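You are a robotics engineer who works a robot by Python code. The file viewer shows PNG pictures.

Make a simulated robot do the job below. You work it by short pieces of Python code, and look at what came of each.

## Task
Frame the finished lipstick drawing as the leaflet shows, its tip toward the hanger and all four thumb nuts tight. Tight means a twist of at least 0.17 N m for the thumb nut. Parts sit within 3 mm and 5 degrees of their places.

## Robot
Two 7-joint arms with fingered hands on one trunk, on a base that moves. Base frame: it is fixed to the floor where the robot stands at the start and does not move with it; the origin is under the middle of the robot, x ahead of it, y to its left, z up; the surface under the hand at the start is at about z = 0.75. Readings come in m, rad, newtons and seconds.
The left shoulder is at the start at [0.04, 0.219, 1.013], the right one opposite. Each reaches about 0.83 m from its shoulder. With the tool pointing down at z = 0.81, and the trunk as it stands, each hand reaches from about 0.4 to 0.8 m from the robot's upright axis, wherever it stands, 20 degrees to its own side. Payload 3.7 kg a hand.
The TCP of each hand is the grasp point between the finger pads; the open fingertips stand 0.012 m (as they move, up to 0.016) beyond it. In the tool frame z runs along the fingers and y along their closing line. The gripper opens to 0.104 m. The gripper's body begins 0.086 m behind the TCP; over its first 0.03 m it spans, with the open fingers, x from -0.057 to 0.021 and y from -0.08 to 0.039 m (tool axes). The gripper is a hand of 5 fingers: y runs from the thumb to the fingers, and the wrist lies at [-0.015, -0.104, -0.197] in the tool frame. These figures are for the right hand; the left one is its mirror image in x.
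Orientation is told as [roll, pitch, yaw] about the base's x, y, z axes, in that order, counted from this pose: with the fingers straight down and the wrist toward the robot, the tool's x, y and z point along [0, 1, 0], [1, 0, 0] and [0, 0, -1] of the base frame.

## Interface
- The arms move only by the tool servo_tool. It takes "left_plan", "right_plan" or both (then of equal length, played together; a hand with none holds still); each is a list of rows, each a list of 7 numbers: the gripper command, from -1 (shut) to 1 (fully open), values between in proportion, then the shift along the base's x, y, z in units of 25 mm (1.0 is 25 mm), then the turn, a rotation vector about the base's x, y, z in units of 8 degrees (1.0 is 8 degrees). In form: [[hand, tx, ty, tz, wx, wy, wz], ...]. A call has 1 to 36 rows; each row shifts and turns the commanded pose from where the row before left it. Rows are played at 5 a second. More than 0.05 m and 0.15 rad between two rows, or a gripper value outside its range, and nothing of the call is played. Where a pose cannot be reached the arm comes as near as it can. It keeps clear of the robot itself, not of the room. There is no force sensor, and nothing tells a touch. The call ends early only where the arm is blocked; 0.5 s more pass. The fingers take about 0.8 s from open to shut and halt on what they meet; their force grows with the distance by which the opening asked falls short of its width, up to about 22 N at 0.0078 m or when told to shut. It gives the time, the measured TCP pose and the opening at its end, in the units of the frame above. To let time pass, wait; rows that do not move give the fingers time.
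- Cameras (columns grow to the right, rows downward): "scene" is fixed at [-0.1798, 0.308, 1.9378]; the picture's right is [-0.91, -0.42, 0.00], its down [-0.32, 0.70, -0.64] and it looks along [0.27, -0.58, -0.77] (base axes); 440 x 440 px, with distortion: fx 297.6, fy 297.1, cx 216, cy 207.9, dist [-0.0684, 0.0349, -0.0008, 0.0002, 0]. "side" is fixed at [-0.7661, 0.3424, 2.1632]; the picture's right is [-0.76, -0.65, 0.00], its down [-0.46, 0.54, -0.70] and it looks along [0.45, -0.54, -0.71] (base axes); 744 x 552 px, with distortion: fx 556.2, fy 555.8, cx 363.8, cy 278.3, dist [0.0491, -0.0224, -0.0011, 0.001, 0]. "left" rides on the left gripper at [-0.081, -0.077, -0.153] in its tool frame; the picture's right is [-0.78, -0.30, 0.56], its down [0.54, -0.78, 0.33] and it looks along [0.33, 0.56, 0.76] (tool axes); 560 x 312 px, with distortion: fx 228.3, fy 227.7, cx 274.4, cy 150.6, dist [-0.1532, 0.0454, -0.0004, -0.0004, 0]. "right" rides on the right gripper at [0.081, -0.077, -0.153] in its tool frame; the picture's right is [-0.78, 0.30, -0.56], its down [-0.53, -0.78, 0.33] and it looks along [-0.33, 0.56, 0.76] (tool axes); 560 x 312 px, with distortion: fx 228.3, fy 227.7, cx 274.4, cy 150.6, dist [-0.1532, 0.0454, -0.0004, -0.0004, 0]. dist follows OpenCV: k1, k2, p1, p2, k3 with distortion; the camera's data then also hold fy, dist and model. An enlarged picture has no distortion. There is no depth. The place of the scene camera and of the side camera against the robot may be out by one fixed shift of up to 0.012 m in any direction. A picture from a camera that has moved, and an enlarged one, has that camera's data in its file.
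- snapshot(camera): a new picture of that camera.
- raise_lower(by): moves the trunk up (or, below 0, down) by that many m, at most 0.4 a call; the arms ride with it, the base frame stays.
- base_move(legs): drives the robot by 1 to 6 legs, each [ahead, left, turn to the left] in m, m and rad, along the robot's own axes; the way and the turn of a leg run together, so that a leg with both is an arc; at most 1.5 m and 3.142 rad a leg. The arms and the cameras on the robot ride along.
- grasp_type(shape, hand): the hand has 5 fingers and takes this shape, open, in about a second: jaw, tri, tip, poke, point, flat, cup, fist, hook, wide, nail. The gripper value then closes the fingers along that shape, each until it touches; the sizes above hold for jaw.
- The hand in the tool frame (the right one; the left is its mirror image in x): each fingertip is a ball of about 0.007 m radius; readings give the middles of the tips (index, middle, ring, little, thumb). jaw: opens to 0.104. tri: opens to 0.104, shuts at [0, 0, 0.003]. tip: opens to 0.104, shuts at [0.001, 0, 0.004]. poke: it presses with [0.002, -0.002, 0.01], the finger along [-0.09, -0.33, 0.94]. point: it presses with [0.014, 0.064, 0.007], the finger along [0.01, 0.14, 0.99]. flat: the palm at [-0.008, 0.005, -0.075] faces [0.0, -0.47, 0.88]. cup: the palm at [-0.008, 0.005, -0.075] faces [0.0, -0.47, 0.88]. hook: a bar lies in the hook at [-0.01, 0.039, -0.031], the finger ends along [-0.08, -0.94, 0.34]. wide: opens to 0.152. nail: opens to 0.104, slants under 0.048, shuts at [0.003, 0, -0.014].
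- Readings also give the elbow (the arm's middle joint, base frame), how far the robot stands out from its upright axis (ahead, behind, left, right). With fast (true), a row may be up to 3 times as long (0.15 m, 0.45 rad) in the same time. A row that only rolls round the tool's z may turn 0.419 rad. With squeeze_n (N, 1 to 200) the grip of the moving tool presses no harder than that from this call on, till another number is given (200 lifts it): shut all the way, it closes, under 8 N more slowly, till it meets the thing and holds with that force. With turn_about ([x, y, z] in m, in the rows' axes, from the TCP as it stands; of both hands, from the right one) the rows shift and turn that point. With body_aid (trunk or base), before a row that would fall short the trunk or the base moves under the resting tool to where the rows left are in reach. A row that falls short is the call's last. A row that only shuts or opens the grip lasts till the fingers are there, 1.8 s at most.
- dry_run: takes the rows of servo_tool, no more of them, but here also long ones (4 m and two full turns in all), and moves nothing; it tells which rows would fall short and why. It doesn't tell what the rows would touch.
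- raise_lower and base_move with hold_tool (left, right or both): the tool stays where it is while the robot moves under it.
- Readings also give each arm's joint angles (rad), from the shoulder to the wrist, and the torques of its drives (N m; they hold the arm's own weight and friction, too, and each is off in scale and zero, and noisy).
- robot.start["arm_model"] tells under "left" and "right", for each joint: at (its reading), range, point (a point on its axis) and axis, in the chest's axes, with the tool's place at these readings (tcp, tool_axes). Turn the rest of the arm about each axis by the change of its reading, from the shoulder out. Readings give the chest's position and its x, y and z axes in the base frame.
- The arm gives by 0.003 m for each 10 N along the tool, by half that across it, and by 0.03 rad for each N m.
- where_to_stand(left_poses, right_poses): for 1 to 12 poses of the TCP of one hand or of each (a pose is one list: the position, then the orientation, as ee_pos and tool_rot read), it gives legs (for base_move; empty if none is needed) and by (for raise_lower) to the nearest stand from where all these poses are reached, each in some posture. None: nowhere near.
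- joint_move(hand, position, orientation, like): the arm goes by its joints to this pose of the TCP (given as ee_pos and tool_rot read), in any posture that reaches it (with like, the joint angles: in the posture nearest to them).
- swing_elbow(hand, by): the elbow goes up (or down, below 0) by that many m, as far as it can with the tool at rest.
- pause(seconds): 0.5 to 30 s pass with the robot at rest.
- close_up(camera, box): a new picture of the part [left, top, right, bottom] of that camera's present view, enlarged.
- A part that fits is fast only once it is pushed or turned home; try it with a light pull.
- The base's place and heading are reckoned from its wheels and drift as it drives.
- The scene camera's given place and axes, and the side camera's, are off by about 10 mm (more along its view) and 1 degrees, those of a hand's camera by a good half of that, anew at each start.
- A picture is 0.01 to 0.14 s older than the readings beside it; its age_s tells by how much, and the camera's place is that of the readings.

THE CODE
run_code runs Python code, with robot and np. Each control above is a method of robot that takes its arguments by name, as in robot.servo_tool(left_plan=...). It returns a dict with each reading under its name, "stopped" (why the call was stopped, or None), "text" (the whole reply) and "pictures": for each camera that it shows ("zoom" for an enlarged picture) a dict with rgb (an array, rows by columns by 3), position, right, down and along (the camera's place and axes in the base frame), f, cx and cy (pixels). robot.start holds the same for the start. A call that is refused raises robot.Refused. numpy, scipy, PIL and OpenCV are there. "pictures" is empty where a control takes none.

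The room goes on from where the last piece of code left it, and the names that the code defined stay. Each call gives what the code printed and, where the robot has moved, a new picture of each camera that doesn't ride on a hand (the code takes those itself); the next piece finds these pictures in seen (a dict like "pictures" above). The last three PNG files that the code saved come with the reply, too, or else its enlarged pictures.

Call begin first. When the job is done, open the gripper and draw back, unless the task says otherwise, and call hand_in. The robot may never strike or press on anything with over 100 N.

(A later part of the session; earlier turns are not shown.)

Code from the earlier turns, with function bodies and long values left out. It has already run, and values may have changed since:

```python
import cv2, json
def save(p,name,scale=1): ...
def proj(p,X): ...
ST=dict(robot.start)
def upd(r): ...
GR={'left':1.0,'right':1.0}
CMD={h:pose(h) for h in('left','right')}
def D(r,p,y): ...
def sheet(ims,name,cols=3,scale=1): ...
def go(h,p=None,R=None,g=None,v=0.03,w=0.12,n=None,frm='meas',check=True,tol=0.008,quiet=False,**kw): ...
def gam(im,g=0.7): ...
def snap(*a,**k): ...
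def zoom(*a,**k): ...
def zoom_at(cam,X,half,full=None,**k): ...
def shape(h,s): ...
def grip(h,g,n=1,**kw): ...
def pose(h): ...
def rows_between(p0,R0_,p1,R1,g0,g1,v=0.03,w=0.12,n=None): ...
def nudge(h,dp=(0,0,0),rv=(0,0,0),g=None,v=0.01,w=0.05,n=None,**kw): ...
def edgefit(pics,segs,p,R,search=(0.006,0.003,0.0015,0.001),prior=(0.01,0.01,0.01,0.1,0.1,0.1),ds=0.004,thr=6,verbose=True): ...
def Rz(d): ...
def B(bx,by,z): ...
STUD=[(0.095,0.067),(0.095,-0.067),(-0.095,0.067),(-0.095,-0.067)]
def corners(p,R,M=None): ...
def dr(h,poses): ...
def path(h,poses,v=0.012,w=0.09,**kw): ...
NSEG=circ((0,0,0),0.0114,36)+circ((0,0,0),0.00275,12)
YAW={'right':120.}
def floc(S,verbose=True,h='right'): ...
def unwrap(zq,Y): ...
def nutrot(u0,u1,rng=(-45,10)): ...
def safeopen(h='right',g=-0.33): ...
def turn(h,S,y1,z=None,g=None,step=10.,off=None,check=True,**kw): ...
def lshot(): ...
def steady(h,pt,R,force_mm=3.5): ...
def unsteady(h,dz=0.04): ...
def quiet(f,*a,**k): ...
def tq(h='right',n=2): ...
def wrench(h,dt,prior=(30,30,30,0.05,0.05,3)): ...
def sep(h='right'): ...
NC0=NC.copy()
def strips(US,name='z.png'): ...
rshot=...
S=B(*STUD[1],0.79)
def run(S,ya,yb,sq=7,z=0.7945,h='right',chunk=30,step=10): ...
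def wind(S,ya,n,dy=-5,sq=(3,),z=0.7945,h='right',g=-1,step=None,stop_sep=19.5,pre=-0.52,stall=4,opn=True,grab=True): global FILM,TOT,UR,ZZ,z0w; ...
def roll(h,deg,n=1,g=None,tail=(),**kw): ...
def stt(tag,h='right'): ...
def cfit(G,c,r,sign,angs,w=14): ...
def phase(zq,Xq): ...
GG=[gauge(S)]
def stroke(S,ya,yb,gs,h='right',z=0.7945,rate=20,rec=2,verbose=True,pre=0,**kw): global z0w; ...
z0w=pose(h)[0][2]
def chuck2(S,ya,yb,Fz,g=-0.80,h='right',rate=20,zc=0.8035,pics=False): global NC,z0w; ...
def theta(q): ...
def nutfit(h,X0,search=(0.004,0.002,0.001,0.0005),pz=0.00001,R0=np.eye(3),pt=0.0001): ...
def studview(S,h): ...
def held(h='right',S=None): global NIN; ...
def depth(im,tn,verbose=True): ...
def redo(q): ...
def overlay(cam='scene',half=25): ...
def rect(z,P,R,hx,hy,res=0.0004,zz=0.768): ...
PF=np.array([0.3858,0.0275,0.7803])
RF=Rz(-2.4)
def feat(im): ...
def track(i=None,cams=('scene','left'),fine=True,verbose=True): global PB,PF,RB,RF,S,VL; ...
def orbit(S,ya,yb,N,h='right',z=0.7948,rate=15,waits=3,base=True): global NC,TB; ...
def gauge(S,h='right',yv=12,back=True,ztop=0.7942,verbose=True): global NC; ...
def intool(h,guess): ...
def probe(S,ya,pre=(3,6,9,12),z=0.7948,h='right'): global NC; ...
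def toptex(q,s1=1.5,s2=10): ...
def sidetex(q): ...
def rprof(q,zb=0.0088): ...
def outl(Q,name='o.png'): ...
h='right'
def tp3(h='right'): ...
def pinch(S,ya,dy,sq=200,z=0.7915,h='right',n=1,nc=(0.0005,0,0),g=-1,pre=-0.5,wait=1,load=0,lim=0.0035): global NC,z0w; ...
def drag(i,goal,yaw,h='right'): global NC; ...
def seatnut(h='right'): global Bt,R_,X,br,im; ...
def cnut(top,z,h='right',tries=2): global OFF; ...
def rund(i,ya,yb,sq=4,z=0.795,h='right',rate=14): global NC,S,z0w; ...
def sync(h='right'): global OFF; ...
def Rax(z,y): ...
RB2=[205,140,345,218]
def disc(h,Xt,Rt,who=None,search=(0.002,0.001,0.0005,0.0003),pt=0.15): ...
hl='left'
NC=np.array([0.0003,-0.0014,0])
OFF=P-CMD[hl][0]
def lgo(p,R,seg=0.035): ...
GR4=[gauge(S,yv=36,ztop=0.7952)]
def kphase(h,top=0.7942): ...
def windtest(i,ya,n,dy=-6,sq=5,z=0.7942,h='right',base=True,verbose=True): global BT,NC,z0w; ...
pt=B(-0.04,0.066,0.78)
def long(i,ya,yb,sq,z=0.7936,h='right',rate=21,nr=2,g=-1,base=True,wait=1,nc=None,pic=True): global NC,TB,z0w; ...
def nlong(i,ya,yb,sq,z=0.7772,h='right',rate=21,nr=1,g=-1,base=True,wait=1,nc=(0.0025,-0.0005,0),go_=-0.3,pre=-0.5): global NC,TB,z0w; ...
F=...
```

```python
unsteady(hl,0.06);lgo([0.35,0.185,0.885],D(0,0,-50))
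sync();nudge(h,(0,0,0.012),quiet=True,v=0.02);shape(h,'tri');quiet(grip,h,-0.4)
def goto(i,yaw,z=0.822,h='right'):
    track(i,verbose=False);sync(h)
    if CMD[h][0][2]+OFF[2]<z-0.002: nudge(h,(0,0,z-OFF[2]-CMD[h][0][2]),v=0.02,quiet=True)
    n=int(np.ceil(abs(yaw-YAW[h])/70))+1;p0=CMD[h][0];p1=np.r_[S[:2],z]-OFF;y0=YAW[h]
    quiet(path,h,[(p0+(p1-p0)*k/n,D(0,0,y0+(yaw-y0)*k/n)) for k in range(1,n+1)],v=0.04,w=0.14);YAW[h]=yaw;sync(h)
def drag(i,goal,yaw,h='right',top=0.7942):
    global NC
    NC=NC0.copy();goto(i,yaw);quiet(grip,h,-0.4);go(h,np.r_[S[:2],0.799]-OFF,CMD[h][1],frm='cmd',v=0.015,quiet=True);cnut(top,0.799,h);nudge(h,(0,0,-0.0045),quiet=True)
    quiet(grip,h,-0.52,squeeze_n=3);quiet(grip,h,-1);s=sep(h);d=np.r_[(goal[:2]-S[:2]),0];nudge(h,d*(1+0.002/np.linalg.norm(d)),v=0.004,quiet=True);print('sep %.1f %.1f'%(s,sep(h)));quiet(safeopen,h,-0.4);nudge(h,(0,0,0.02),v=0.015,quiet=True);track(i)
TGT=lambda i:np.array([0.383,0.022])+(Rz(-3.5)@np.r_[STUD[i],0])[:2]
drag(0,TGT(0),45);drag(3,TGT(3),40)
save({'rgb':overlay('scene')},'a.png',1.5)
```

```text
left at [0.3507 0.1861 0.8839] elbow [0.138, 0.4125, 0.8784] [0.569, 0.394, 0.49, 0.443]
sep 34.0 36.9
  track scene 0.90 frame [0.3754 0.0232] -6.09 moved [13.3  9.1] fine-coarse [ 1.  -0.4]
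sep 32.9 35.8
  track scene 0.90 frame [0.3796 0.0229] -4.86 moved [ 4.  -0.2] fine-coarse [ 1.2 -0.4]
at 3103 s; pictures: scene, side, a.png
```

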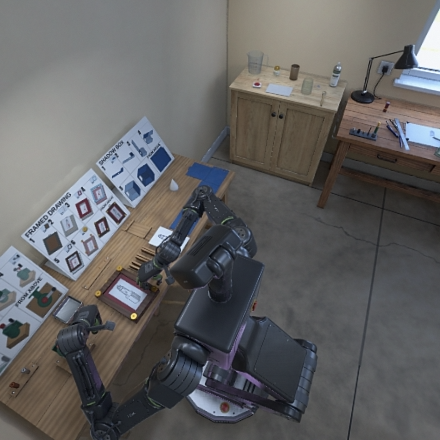

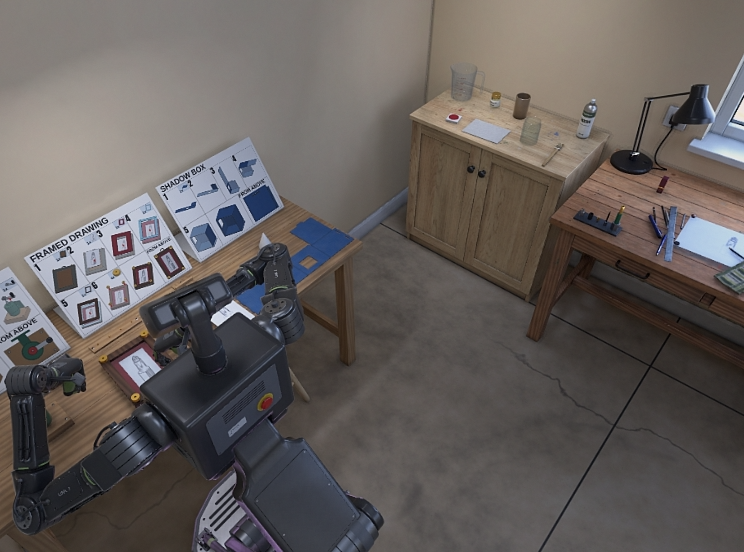

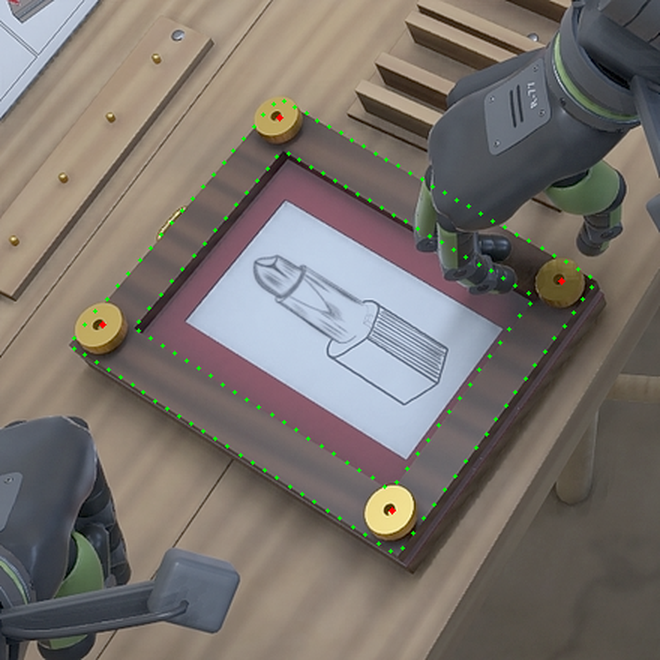

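```python
goto(3,40);GR4.append(gauge(S,yv=36));S[:2]=GR4[-1]['X'][:2]
def lside():
    zq=floc(np.r_[S[:2],0.789],False,'left')['zz'][3]
    Xq,_=edgefit([zq],NSEG,np.r_[S[:2],0.7942],np.eye(3),search=(0.003,0.002,0.001,0.0005,0.0004),prior=(0.003,0.003,0.00001,0.0001,0.0001,0.0001),ds=0.001,thr=3,verbose=False)
    u=proj(zq,(Xq-[0,0,0.004])[None])[0].astype(int);im=gam(zq['rgb'],0.6);u=np.clip(u,[80,70],[480,242]);return unwrap(zq,Xq),cv2.resize(im[u[1]-70:u[1]+70,u[0]-80:u[0]+80],None,fx=2.5,fy=2.5,interpolation=cv2.INTER_CUBIC)
NC=NC0.copy();sync();quiet(turn,h,S,185,step=22,fast=True);go(h,np.r_[S[:2],0.7965]-OFF-CMD[h][1]@NC,CMD[h][1],frm='cmd',v=0.015,quiet=True);cnut(0.7942,0.7942,h,3);z0w=pose(h)[0][2]
quiet(grip,h,-0.52,squeeze_n=3);quiet(grip,h,-1,n=1);stt('grip');U=[]
quiet(turn,h,S,53,step=20,fast=True,check=False);stt('53');U.append(lside())
for k in range(3):
    if pose(h)[0][2]-z0w>0.003 or sep(h)<22: break
    roll(h,-6,1);U.append(lside());stt(YAW[h]);print('   ',nutrot(U[-2][0],U[-1][0],(-12,6)))
quiet(safeopen,h,-0.4);U.append(lside());print('release',nutrot(U[-2][0],U[-1][0],(-9,9)),nutrot(U[-2][0],U[-1][0],(-9,80)))
track(3);sync();GR4.append(gauge(S,yv=36));strips([u[0] for u in U],'z.png');sheet([u[1] for u in U],'a.png',cols=5)
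```

```text
depth 4.127 (floc 4.118) phase 2.0 (amp 0.091) nut-S [0.5 0.4]
grip open 19.5 sep 33.2 (array([-0.2, -0.1]), np.float64(17.9)) ez -0.2 [[9.3, 15.2, 3.6], [-9.1, 15.5, 2.5], [-0.2, -18.0, 3.7]]
53 open 13.2 sep 27.4 (array([ 0.4, -0. ]), np.float64(15.3)) ez -0.2 [[9.7, 12.1, 3.8], [-8.3, 12.5, 4.6], [0.2, -15.3, 1.4]]
47 open 11.5 sep 25.1 (array([-1.4,  0.8]), np.float64(14.9)) ez -0.2 [[9.3, 11.1, 3.4], [-9.0, 13.6, 3.3], [-0.2, -14.0, 3.2]]
    (np.float64(0.25), np.float32(0.91), np.float32(0.33))
41 open 9.3 sep 23.6 (array([-2.1,  0. ]), np.float64(14.0)) ez 1.0 [[8.0, 9.7, 3.6], [-7.6, 12.9, 5.1], [-1.1, -13.9, 2.2]]
    (np.float64(-0.5), np.float32(0.87), np.float32(0.34))
35 open 9.1 sep 22.9 (array([-1.8, -0.2]), np.float64(13.8)) ez 0.8 [[8.5, 9.0, 4.1], [-8.9, 11.6, 4.2], [-1.1, -13.9, 2.2]]
    (np.float64(1.0), np.float32(0.88), np.float32(0.52))
release (np.float64(0.0), np.float32(0.95), np.float32(-0.29)) (np.float64(0.0), np.float64(0.95), np.float64(0.8))
  track scene 0.87 frame [0.3807 0.0232] -4.77 moved [1.  0.4] fine-coarse [ 1.3 -0.5]
  depth 4.077 (floc 4.080) phase 0.8 (amp 0.086) nut-S [0.5 0.4]
at 3123 s; pictures: scene, side, z.png, a.png
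```

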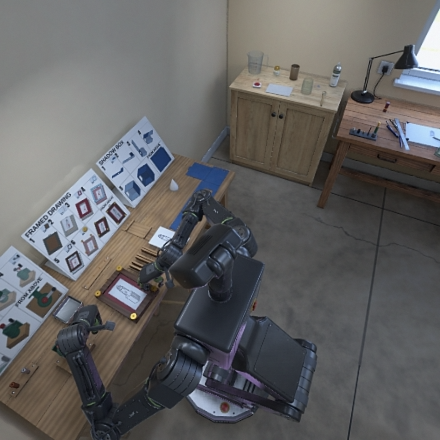

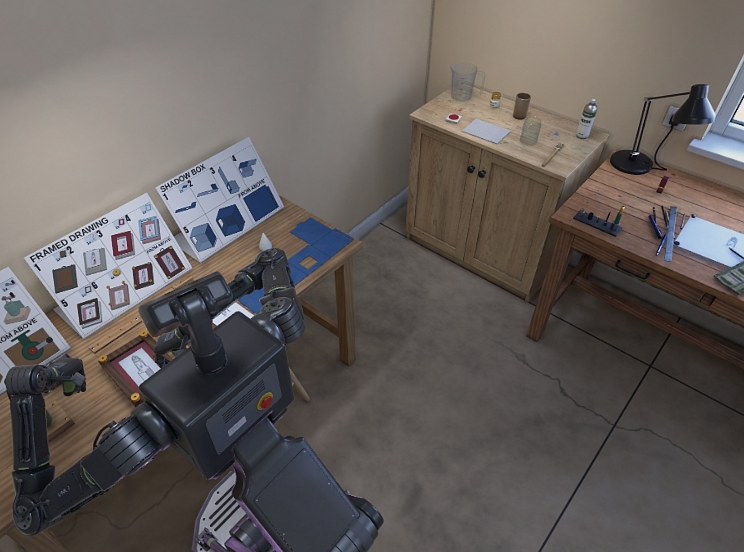

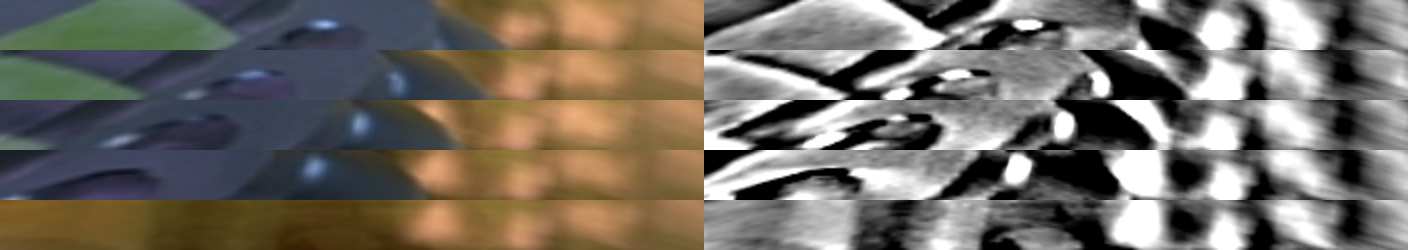

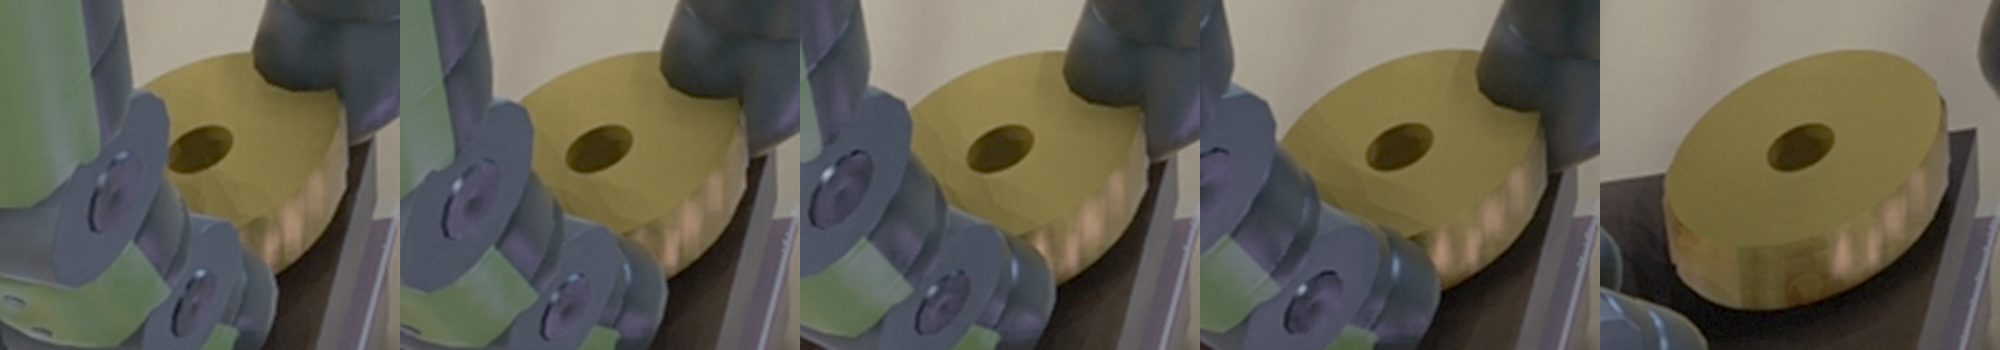

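```python
import inspect
track(3);print(S,YAW,OFF,GR,pose('right')[0])
a=rshot();b=lshot();c=zoom_at('scene',corners(PF,RF),60)
sheet([a,b,c['rgb'],snap('right')['rgb']],'a.png',cols=2)
```

```text
track scene 0.88 frame [0.3805 0.0232] -4.78 moved [-0.1  0. ] fine-coarse [ 1.  -0.5]
[ 0.2788 -0.0365  0.79  ] {'right': 36, 'left': -50} [-0.0008  0.0009  0.0017] {'left': 1.0, 'right': -0.4} [ 0.2805 -0.0384  0.8124]
at 3123 s; pictures: a.png
```

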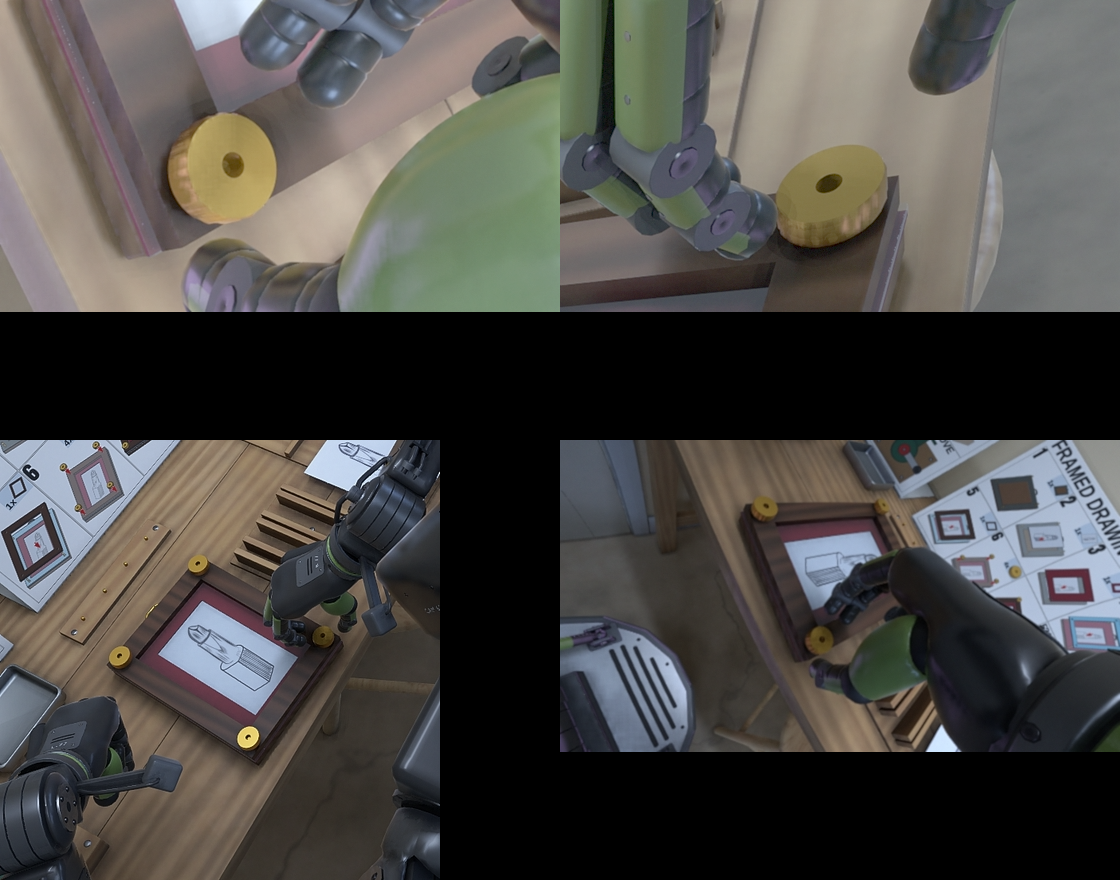

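```python
pt=B(-0.04,0.066,0.78)
lgo([pt[0],pt[1],0.84],D(0,0,-50));steady('left',pt,D(0,0,-50),force_mm=6)
shape('right','tip');quiet(grip,'right',-0.42)
track(3)
u0,i0=lside();u1,i1=lside();print(nutrot(u0,u1))
print(NSEG[0] if hasattr(NSEG,'__len__') else NSEG, NC0)
sheet([i0,rshot(),snap('left')['rgb']],'a.png',cols=2)
```

```text
left at [0.3463 0.0905 0.8406] elbow [0.1558, 0.3601, 0.8516] [0.472, 0.392, 0.431, 0.466]
 steady tip [0.3443 0.0924 0.7871] shoulder 10.86 -> 6.48 elbow [0.1225, 0.3667, 0.8359]
  track scene 0.66 frame [0.3805 0.0234] -4.76 moved [-0.   0.1] fine-coarse [1.2 0. ]
(np.float64(0.25), np.float32(0.99), np.float32(0.19))
(array([0.0114, 0.    , 0.    ]), array([0.0113, 0.002 , 0.    ])) [-0.0002  0.      0.    ]
at 3132 s; pictures: scene, side, a.png
```

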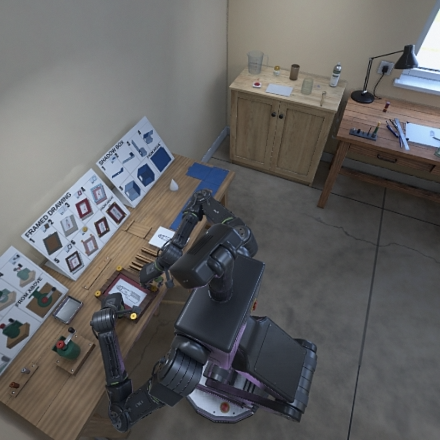

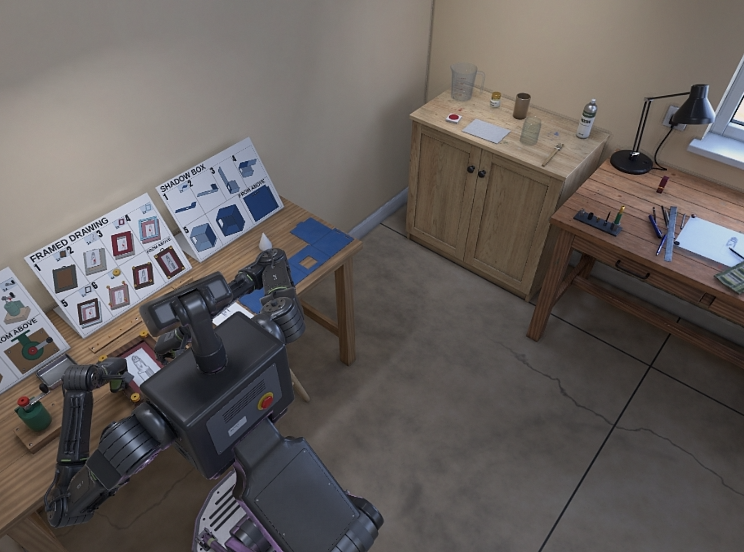

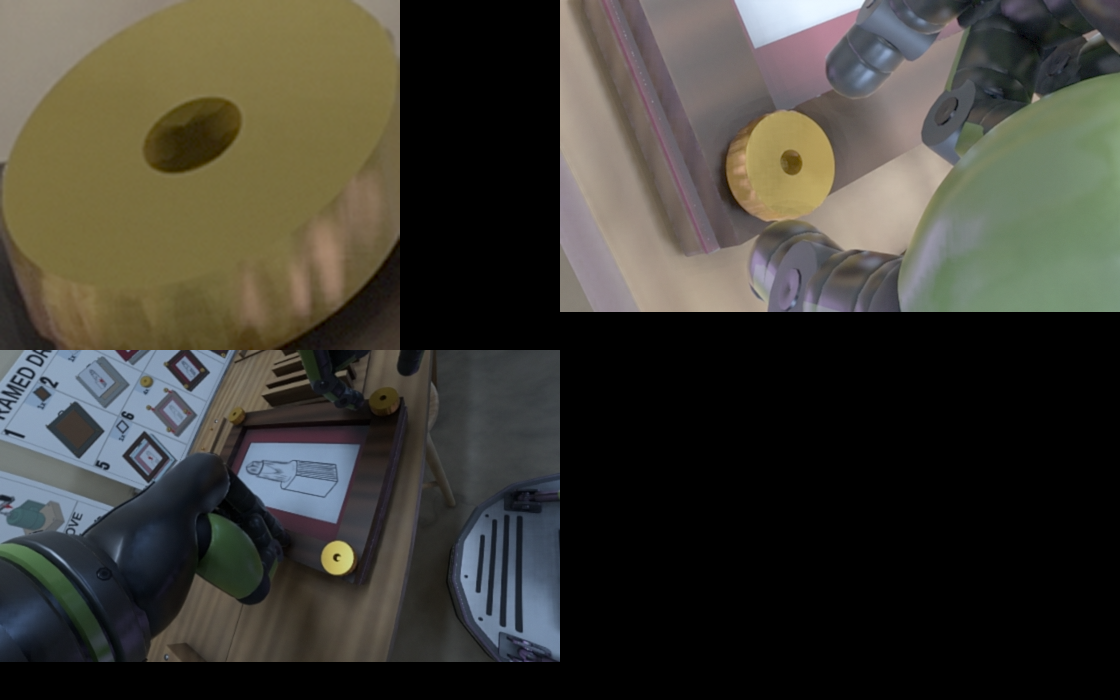

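```python
sync('right')
q=gauge(S,yv=36);GR4.append(q);S[:2]=q['X'][:2]
def stroke(ya,dy,z,n=1,sq=200,**k):
    u0,i0=lside();im=pinch(S,ya,dy,sq=sq,z=z,n=n,**k);u1,i1=lside();print('   nut turned',nutrot(u0,u1));return im
ims=[]
for k in range(2):
    quiet(turn,'right',S,36,step=20,fast=True,g=-0.42)
    ims.append(stroke(58,-23,0.7915))
track(3)
q=gauge(S,yv=36);GR4.append(q);S[:2]=q['X'][:2]
sheet([i for i in ims if i is not None],'a.png',cols=2)
```

```text
depth 4.061 (floc 4.061) phase 0.4 (amp 0.087) nut-S [0.6 0.3]
z 0.7930 grip 33.1 z 0.7928 [[1.5, 16.2, 4.6], [-9.0, -2.9, -46.3], [-1.7, -16.9, 2.8]]
   end 23.7 z 0.7914 [[2.3, 10.7, 4.8], [-8.5, -3.3, -51.6], [-5.3, -13.0, 3.2]] rel F [-2.3 -4.4 -5.3] T 0.11
   nut turned (np.float64(1.5), np.float32(0.66), np.float32(0.31))
z 0.7954 grip 29.1 z 0.7970 [[1.4, 12.7, 5.5], [-9.1, -2.8, -45.8], [-1.0, -16.4, 3.9]]
   end 23.6 z 0.7938 [[3.6, 11.1, 3.7], [-9.4, -1.4, -51.5], [-7.2, -12.5, 1.8]] rel F [ 3.8 -2.4 -3.1] T 0.02
   nut turned (np.float64(1.75), np.float32(0.9), np.float32(0.18))
  track scene 0.66 frame [0.3808 0.0231] -4.41 moved [ 0.4 -0.3] fine-coarse [1.2 0.1]
  depth 4.174 (floc 4.182) phase 5.9 (amp 0.110) nut-S [0.6 0.2]
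at 3157 s; pictures: scene, side, a.png
```

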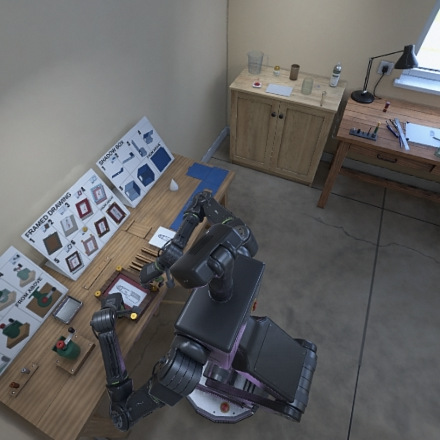

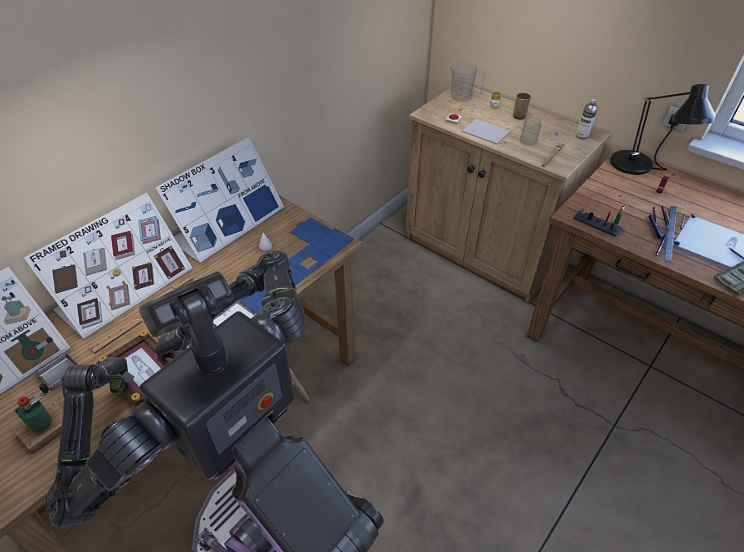

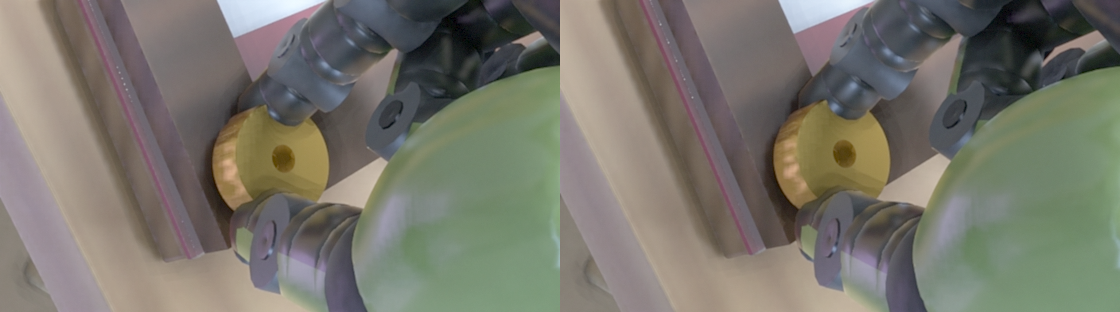

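```python
h='right';NC=np.array([0.0005,0,0])
def place(ya,z,g=-0.42,h='right',tries=3):
    global z0w
    sync(h)
    if CMD[h][0][2]+OFF[2]<0.7985: nudge(h,(0,0,0.799-OFF[2]-CMD[h][0][2]),v=0.02,quiet=True)
    if abs(ya-YAW[h])>0.5:
        if CMD[h][0][2]+OFF[2]<0.811: nudge(h,(0,0,0.812-OFF[2]-CMD[h][0][2]),v=0.02,quiet=True)
        quiet(turn,h,S,ya,step=20,fast=True,g=g)
    go(h,np.r_[S[:2],0.799]-OFF-CMD[h][1]@NC,CMD[h][1],frm='cmd',v=0.015,quiet=True,g=g);e=cnut(0.7942,0.799,h,tries)
    z0w=pose(h)[0][2]-0.799+e[2]*(np.abs(e).max()<0.0006)
    nudge(h,(0,0,z-0.799),v=0.006,quiet=True,tol=0.02);print('placed e',(e*1000).round(1),'OFF',(OFF*1000).round(1),'z0w %.4f'%z0w,'z %.4f'%(pose(h)[0][2]-z0w))
zz=lambda h='right':pose(h)[0][2]-z0w
place(41,0.7925)
TB=tq(h,2);ims=[]
def rd(tag,h='right'):
    w=wrench(h,np.array(ST[h+'_joint torques'])-TB)[0];t=np.array(ST[h+'_fingertips'])*1000
    print('%-8s t %.1f op %.1f sep %.1f z %.4f'%(tag,ST['time_s'],ST[h+'_opening']*1000,sep(h),zz(h)),'idx',t[0].round(1),'th',t[4].round(1),'F',w[:3].round(1),'T %.2f'%w[5])
for op in (24,21,18,15,12,8,4,0):
    quiet(grip,h,op/52-1,squeeze_n=200);rd('ask %d'%op)
    if op in (21,12,0): ims.append(rshot());ims.append(lshot())
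    if zz()>0.797: break
else:
    for k in range(3):
        upd(robot.pause(seconds=0.5));rd('hold')
        if zz()>0.797 or abs(np.array(ST[h+'_fingertips'])[4][0])>0.008: break
    ims.append(rshot());ims.append(lshot())
quiet(safeopen,h,-0.42);rd('open');nudge(h,(0,0,0.012),v=0.01,quiet=True,tol=0.02)
sheet(ims,'a.png',cols=2)
```

```text
placed e [-0.4 -0.2  0.5] OFF [1.2 2.6 1.4] z0w -0.0014 z 0.7921
ask 24   t 3161.3 op 25.7 sep 40.9 z 0.7922 idx [ 1.  20.7  4.1] th [  0.  -20.2   3. ] F [-0.3  0.6 -1. ] T -0.06
ask 21   t 3162.2 op 23.6 sep 29.8 z 0.7962 idx [ 1.7 14.3  2.5] th [  0.  -15.5   1.6] F [ -0.2   1.1 -11.3] T 0.02
ask 18   t 3162.9 op 16.2 sep 16.2 z 0.8006 idx [2.2 8.8 1.9] th [-0.2 -7.4  1.5] F [  0.1   3.7 -17.6] T 0.04
open     t 3165.0 op 30.2 sep 45.8 z 0.8016 idx [ 0.9 22.7  3.7] th [  0.3 -23.1   3.1] F [-0.2  0.1  0.1] T 0.03
at 3166 s; pictures: scene, side, a.png
```

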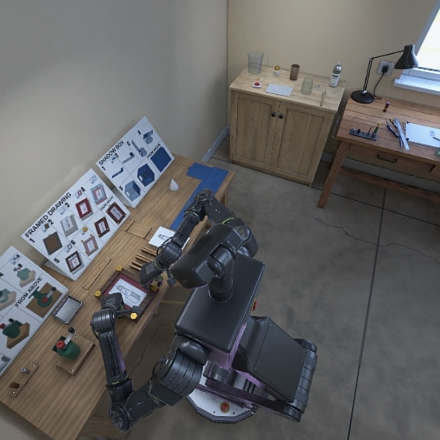

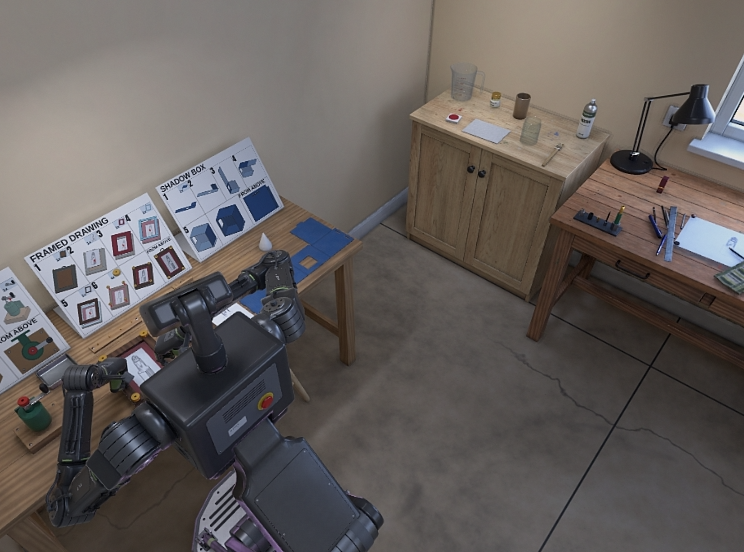

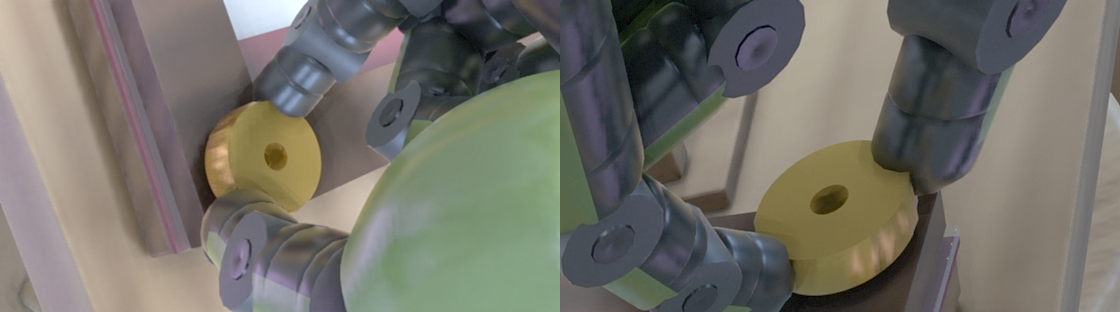

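```python
unsteady('left',0.06);lgo([0.35,0.185,0.885],D(0,0,-50))
sync('right');nudge('right',(0,0,0.06),v=0.02,quiet=True)
go('right',[0.34,-0.03,0.875],D(0,0,0+20),frm='cmd',v=0.03);YAW['right']=20
ims=[]
for s in ['tri','jaw','poke','point','flat','fist']:
    shape('right',s)
    if s in('tri','jaw'): quiet(grip,'right',-0.55)
    print(s,(np.array(ST['right_fingertips'])*1000).round(0).tolist())
    P,T=pose('right');z=zoom_at('left',(P+T@np.array([0,0.01,-0.04]))[None],130);ims.append(gam(z['rgb'],0.55))
sheet(ims,'a.png',cols=2)
```

```text
left at [0.3501 0.1847 0.8854] elbow [0.1339, 0.4124, 0.8791] [0.477, 0.392, 0.49, 0.475]
right at [ 0.3409 -0.0318  0.8759] err mm [ 0.9 -1.8  0.9] deg [-0.24  0.16 -1.12] open 0.0301 elbow [0.2534, -0.3668, 1.0111]
tri [[10.0, 19.0, 4.0], [-9.0, 18.0, 4.0], [-26.0, -7.0, -55.0], [-37.0, -8.0, -62.0], [0.0, -19.0, 3.0]]
jaw [[6.0, 18.0, 4.0], [-11.0, 18.0, 4.0], [-28.0, 20.0, 1.0], [-42.0, 22.0, -12.0], [0.0, -19.0, 3.0]]
poke [[2.0, 3.0, 3.0], [-8.0, -3.0, -42.0], [-25.0, -7.0, -53.0], [-40.0, -10.0, -56.0], [10.0, 1.0, -39.0]]
point [[13.0, 58.0, 2.0], [-11.0, -8.0, -54.0], [-25.0, -10.0, -60.0], [-37.0, -11.0, -61.0], [18.0, 33.0, -26.0]]
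flat [[11.0, 95.0, -22.0], [-11.0, 100.0, -13.0], [-32.0, 90.0, -14.0], [-56.0, 67.0, -28.0], [42.0, 56.0, -47.0]]
fist [[7.0, -5.0, -56.0], [-10.0, -7.0, -53.0], [-25.0, -11.0, -57.0], [-37.0, -10.0, -61.0], [21.0, 20.0, -19.0]]
at 3185 s; pictures: scene, side, a.png
```

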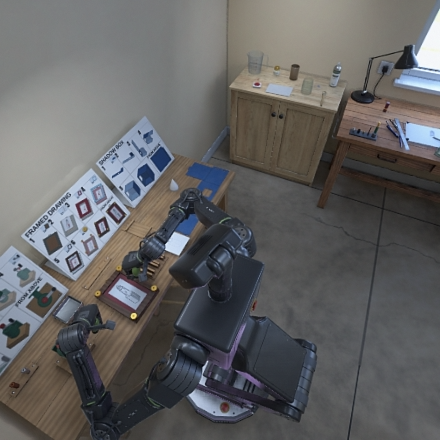

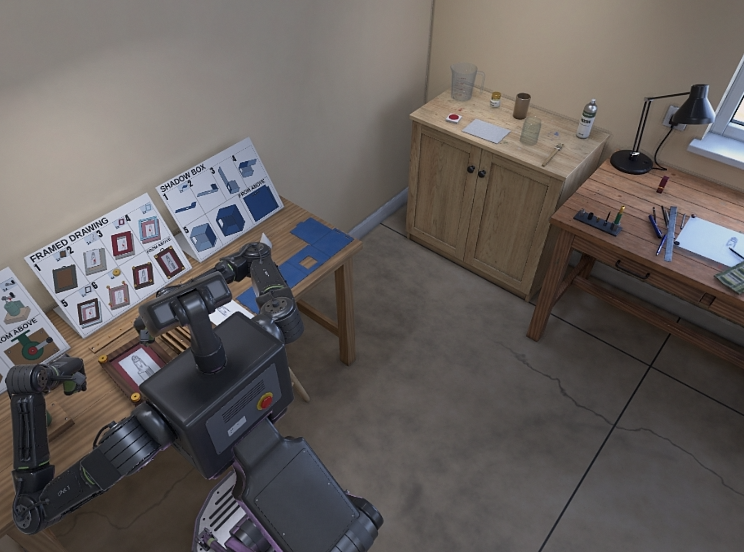

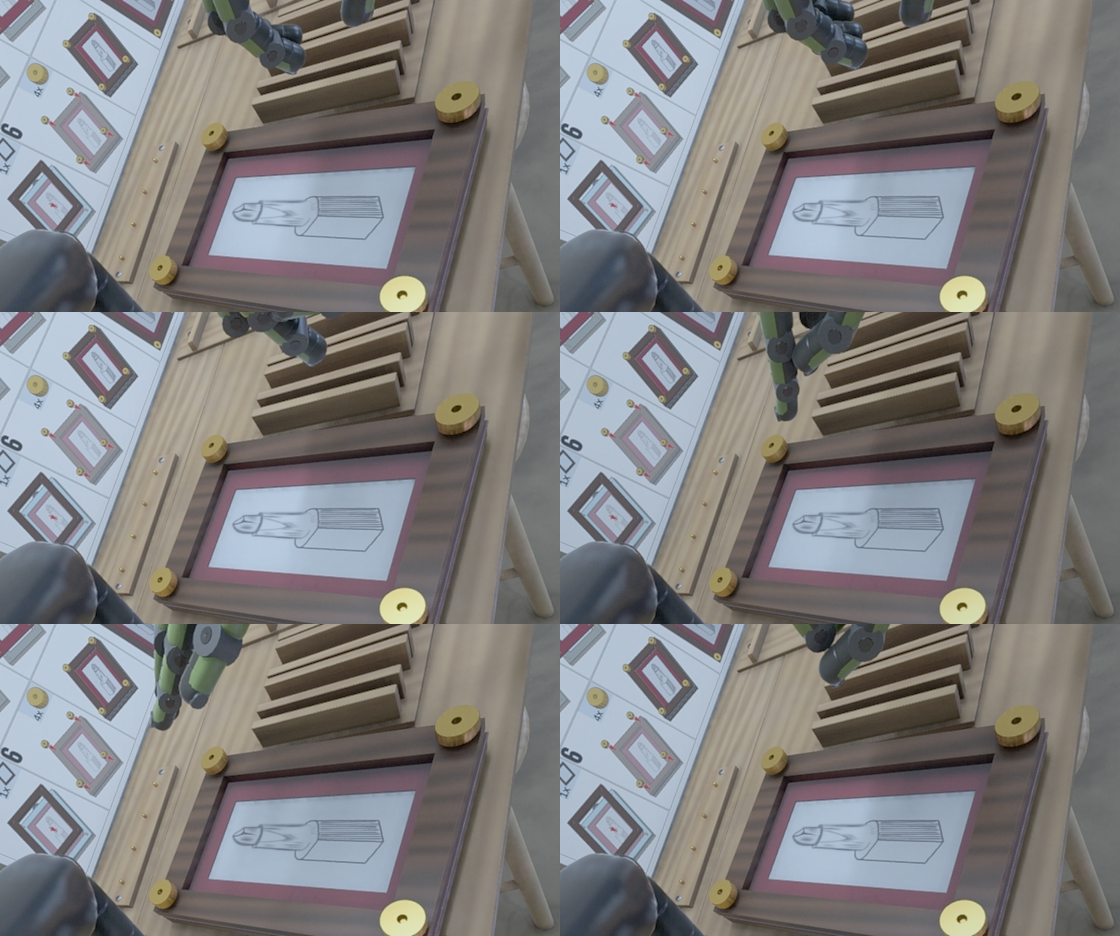

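```python
h='right';shape(h,'point')
tt=[]
for k in range(6): upd(robot.pause(seconds=0.5));tt.append(ST['right_fingertips'][0])
TIP=np.mean(tt,0);print(TIP,np.std(tt,0))
track(3);S[:2]=GR4[-1]['X'][:2]
psi=60;Rp=D(0,-28,psi)
def at_tip(X,R): return np.array(X)-R@TIP
C=np.r_[S[:2]+0.007*np.array([np.cos(np.radians(psi+90)),np.sin(np.radians(psi+90))]),0.835]
dr(h,[(at_tip(C+[0,0,0.04],Rp),Rp),(at_tip(C,Rp),Rp),(at_tip(C-[0,0,0.04],Rp),Rp)])
go(h,at_tip(C+[0,0,0.04],Rp),Rp,frm='cmd',v=0.03);go(h,at_tip(C,Rp),Rp,frm='cmd',v=0.02);YAW[h]=psi
pt=B(-0.04,0.066,0.78)
lgo([pt[0],pt[1],0.84],D(0,0,-50));steady('left',pt,D(0,0,-50),force_mm=9)
sheet([gam(snap('right')['rgb'],0.6),gam(snap('left')['rgb'],0.6),zoom_at('scene',S[None],60)['rgb'],zoom_at('side',S[None],90)['rgb']],'a.png',cols=2)
```

```text
[0.0138 0.063  0.    ] [0. 0. 0.]
  track scene 0.89 frame [0.3809 0.0229] -4.46 moved [ 0.1 -0.2] fine-coarse [ 1.3 -0.3]
7 right hand would fall short: row 3, 4, 5 (row 3: joint 4 at its end (1 is at the shoulder); short by 0.006 m and 0.035 rad; another posture of the arm reaches the last pose; with body_aid the robot looks for a place from which the rows are in reach)
right fingertips at the last pose, as now bent (base frame): [[0.276, -0.035, 0.795], [0.252, -0.124, 0.813], [0.263, -0.135, 0.816], [0.272, -0.143, 0.82], [0.252, -0.068, 0.804]]
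Traceback (most recent call last):
  File "code327", line 10, in <module>
    go(h,at_tip(C+[0,0,0.04],Rp),Rp,frm='cmd',v=0.03);go(h,at_tip(C,Rp),Rp,frm='cmd',v=0.02);YAW[h]=psi
    ~~^^^^^^^^^^^^^^^^^^^^^^^^^^^^^^^^^^^^^^^^^^^^^^^
  File "code17", line 10, in go
    if not d['text'].startswith('every row'): raise Halt(d['text'])
                                              ^^^^^^^^^^^^^^^^^^^^^
Halt: right hand would fall short: row 5, 6, 7, 8 (row 5: joint 4 at its end (1 is at the shoulder); short by 0.01 m and 0.087 rad; another posture of the arm reaches the last pose; with body_aid the robot looks for a place from which the rows are in reach)
right fingertips at the last pose, as now bent (base frame): [[0.277, -0.037, 0.876], [0.252, -0.126, 0.894], [0.263, -0.137, 0.897], [0.272, -0.145, 0.901], [0.253, -0.07, 0.884]]
at 3190 s; pictures: scene, side, 11330_zoom.png, 11332_zoom.png, 11334_zoom.png
```

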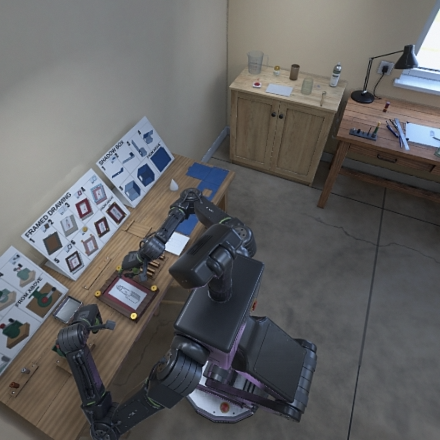

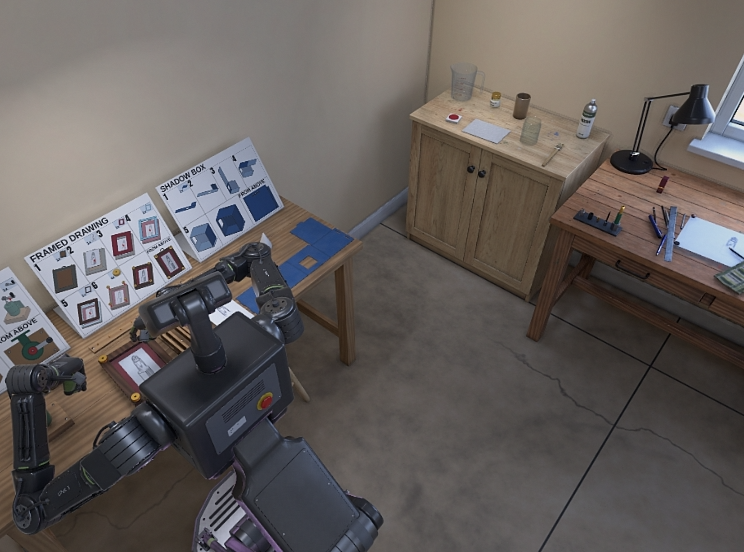

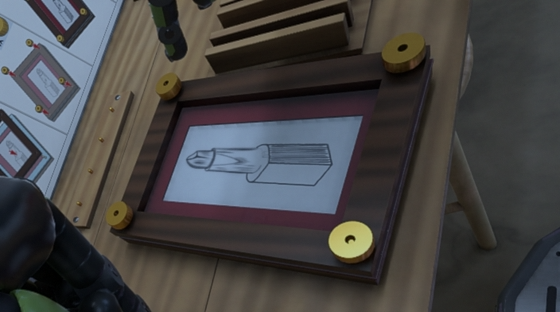

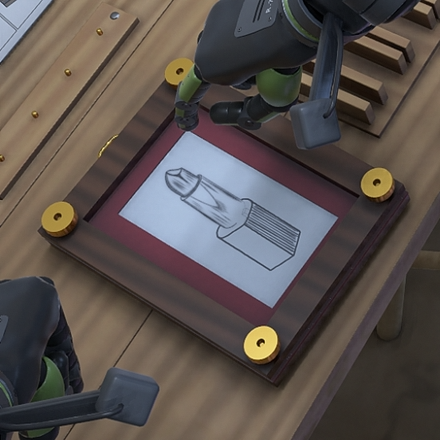

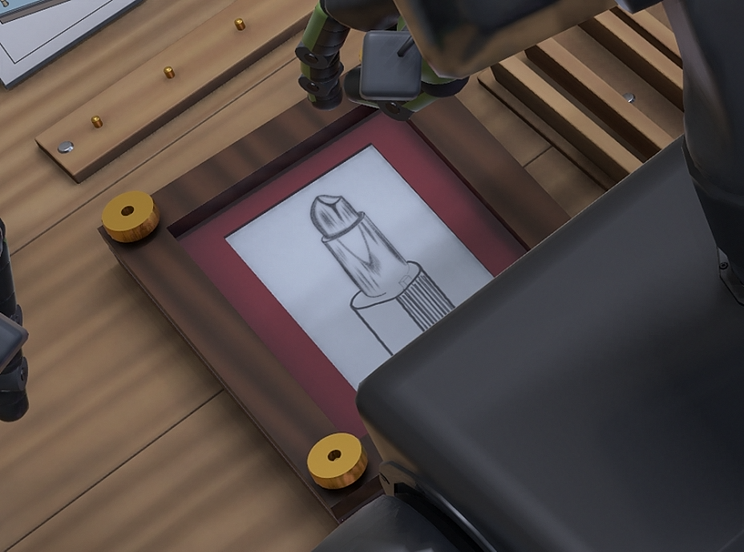

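```python
def rim(psi,rho,z): return np.r_[S[:2]+rho*np.array([np.cos(np.radians(psi+90)),np.sin(np.radians(psi+90))]),z]
ok=None
for psi in (70,76,82,88):
    Rp=D(0,-28,psi);C=rim(psi,0.007,0.835);p,R=pose(h);rows=[]
    for X in (C+[0,0,0.04],C,C-[0,0,0.04]):
        rows+=rows_between(p,R,at_tip(X,Rp),Rp,1,1,v=0.05,w=0.2);p,R=at_tip(X,Rp),Rp
    t=robot.dry_run(right_plan=rows)['text'];print(psi,t[:150])
    if t.startswith('every row'): ok=psi;break
psi=ok+3;Rp=D(0,-28,psi);C=rim(psi,0.007,0.835)
go(h,at_tip(C+[0,0,0.04],Rp),Rp,frm='cmd',v=0.03);go(h,at_tip(C,Rp),Rp,frm='cmd',v=0.02);YAW[h]=psi
pt=B(-0.05,0.066,0.78)
lgo([pt[0],pt[1],0.84],D(0,0,-50));steady('left',pt,D(0,0,-50),force_mm=9)
sheet([gam(snap('right')['rgb'],0.6),gam(snap('left')['rgb'],0.6),zoom_at('scene',S[None],60)['rgb']],'a.png',cols=2)
```

```text
70 every row is in reach
right fingertips at the last pose, as now bent (base frame): [[0.275, -0.036, 0.795], [0.267, -0.128, 0.814], [0.28, -0.137, 0.8
right at [ 0.2703 -0.0952  0.8454] err mm [-0. -3. -0.] deg [ 0.13  0.54 -1.  ] open 0.0 elbow [0.076, -0.5211, 1.0354]
right at [ 0.2723 -0.0937  0.8055] err mm [ 2.  -1.5  0.1] deg [ 0.17  0.48 -1.14] open 0.0 elbow [0.0831, -0.5135, 1.0204]
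left at [0.3358 0.0917 0.8419] elbow [0.151, 0.3579, 0.8483] [0.461, 0.392, 0.435, 0.58]
 steady tip [0.3345 0.0925 0.7877] shoulder 11.17 -> 4.09 elbow [0.1159, 0.3664, 0.8322]
at 3199 s; pictures: scene, side, a.png
```

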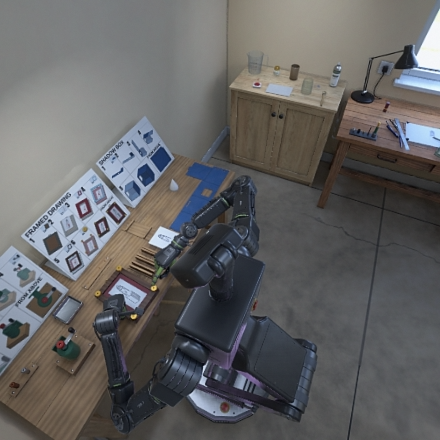

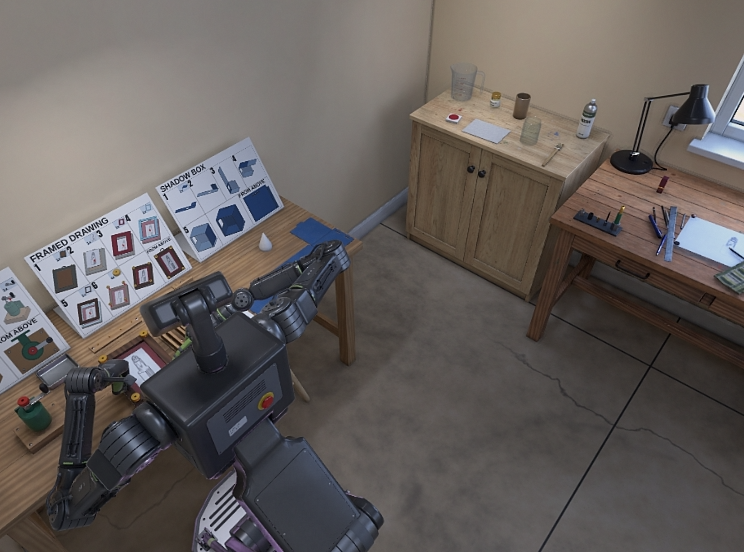

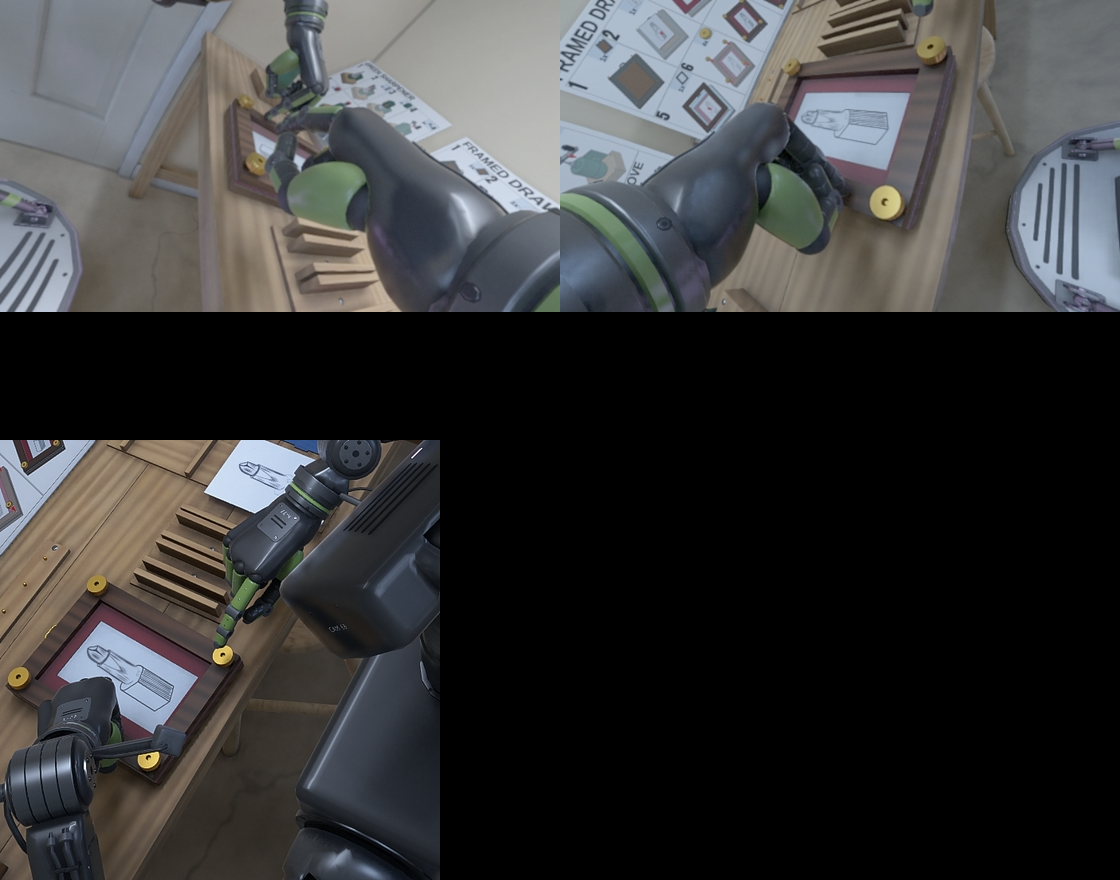

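```python
go(h,at_tip(rim(psi,0.007,0.810),Rp),Rp,frm='cmd',v=0.01)
def ballview(P,T,cams=('right','left'),tipi=0):
    X=P+T@np.array(ST['right_fingertips'][tipi]);ims=[]
    for c in cams:
        w=floc(np.r_[S[:2],0.794],False,c);z=w['zz'][3];im=np.ascontiguousarray(gam(z['rgb'],0.55))
        u=proj(z,X[None])[0];r=z['f']*0.007/np.linalg.norm(X-np.array(z['position']));cv2.circle(im,tuple(int(v) for v in u),int(r),(255,0,0),1)
        a=np.radians(np.arange(0,361,10));cv2.polylines(im,[proj(z,np.c_[S[0]+0.0114*np.cos(a),S[1]+0.0114*np.sin(a),a*0+0.7942]).astype(np.int32)],False,(0,255,0),1);ims.append(im)
    return ims
track(3);S[:2]=GR4[-1]['X'][:2]
w=floc(np.r_[S[:2],0.794],True,h);P,T=w['tool'];print('tip by floc',P+T@TIP,'by reading',pose(h)[0]+pose(h)[1]@TIP,'want',rim(psi,0.007,0.810))
sheet(ballview(P,T),'a.png',cols=2)
```

```text
right at [ 0.2692 -0.0952  0.7811] err mm [-1.1 -3.   0.7] deg [ 0.15  0.43 -0.99] open 0.0 elbow [0.0831, -0.5112, 0.9997]
  track scene 0.69 frame [0.381 0.023] -4.44 moved [0.1 0.2] fine-coarse [1.3 0.1]
 floc tool [ 0.2686 -0.0938  0.7822] minus cmd mm [-1.8 -1.6  1.7] rot [ 0.01 -0.02 -0.16]
tip by floc [ 0.273  -0.0367  0.8118] by reading [ 0.2735 -0.0381  0.8108] want [ 0.2734 -0.035   0.81  ]
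at 3200 s; pictures: scene, side, a.png
```

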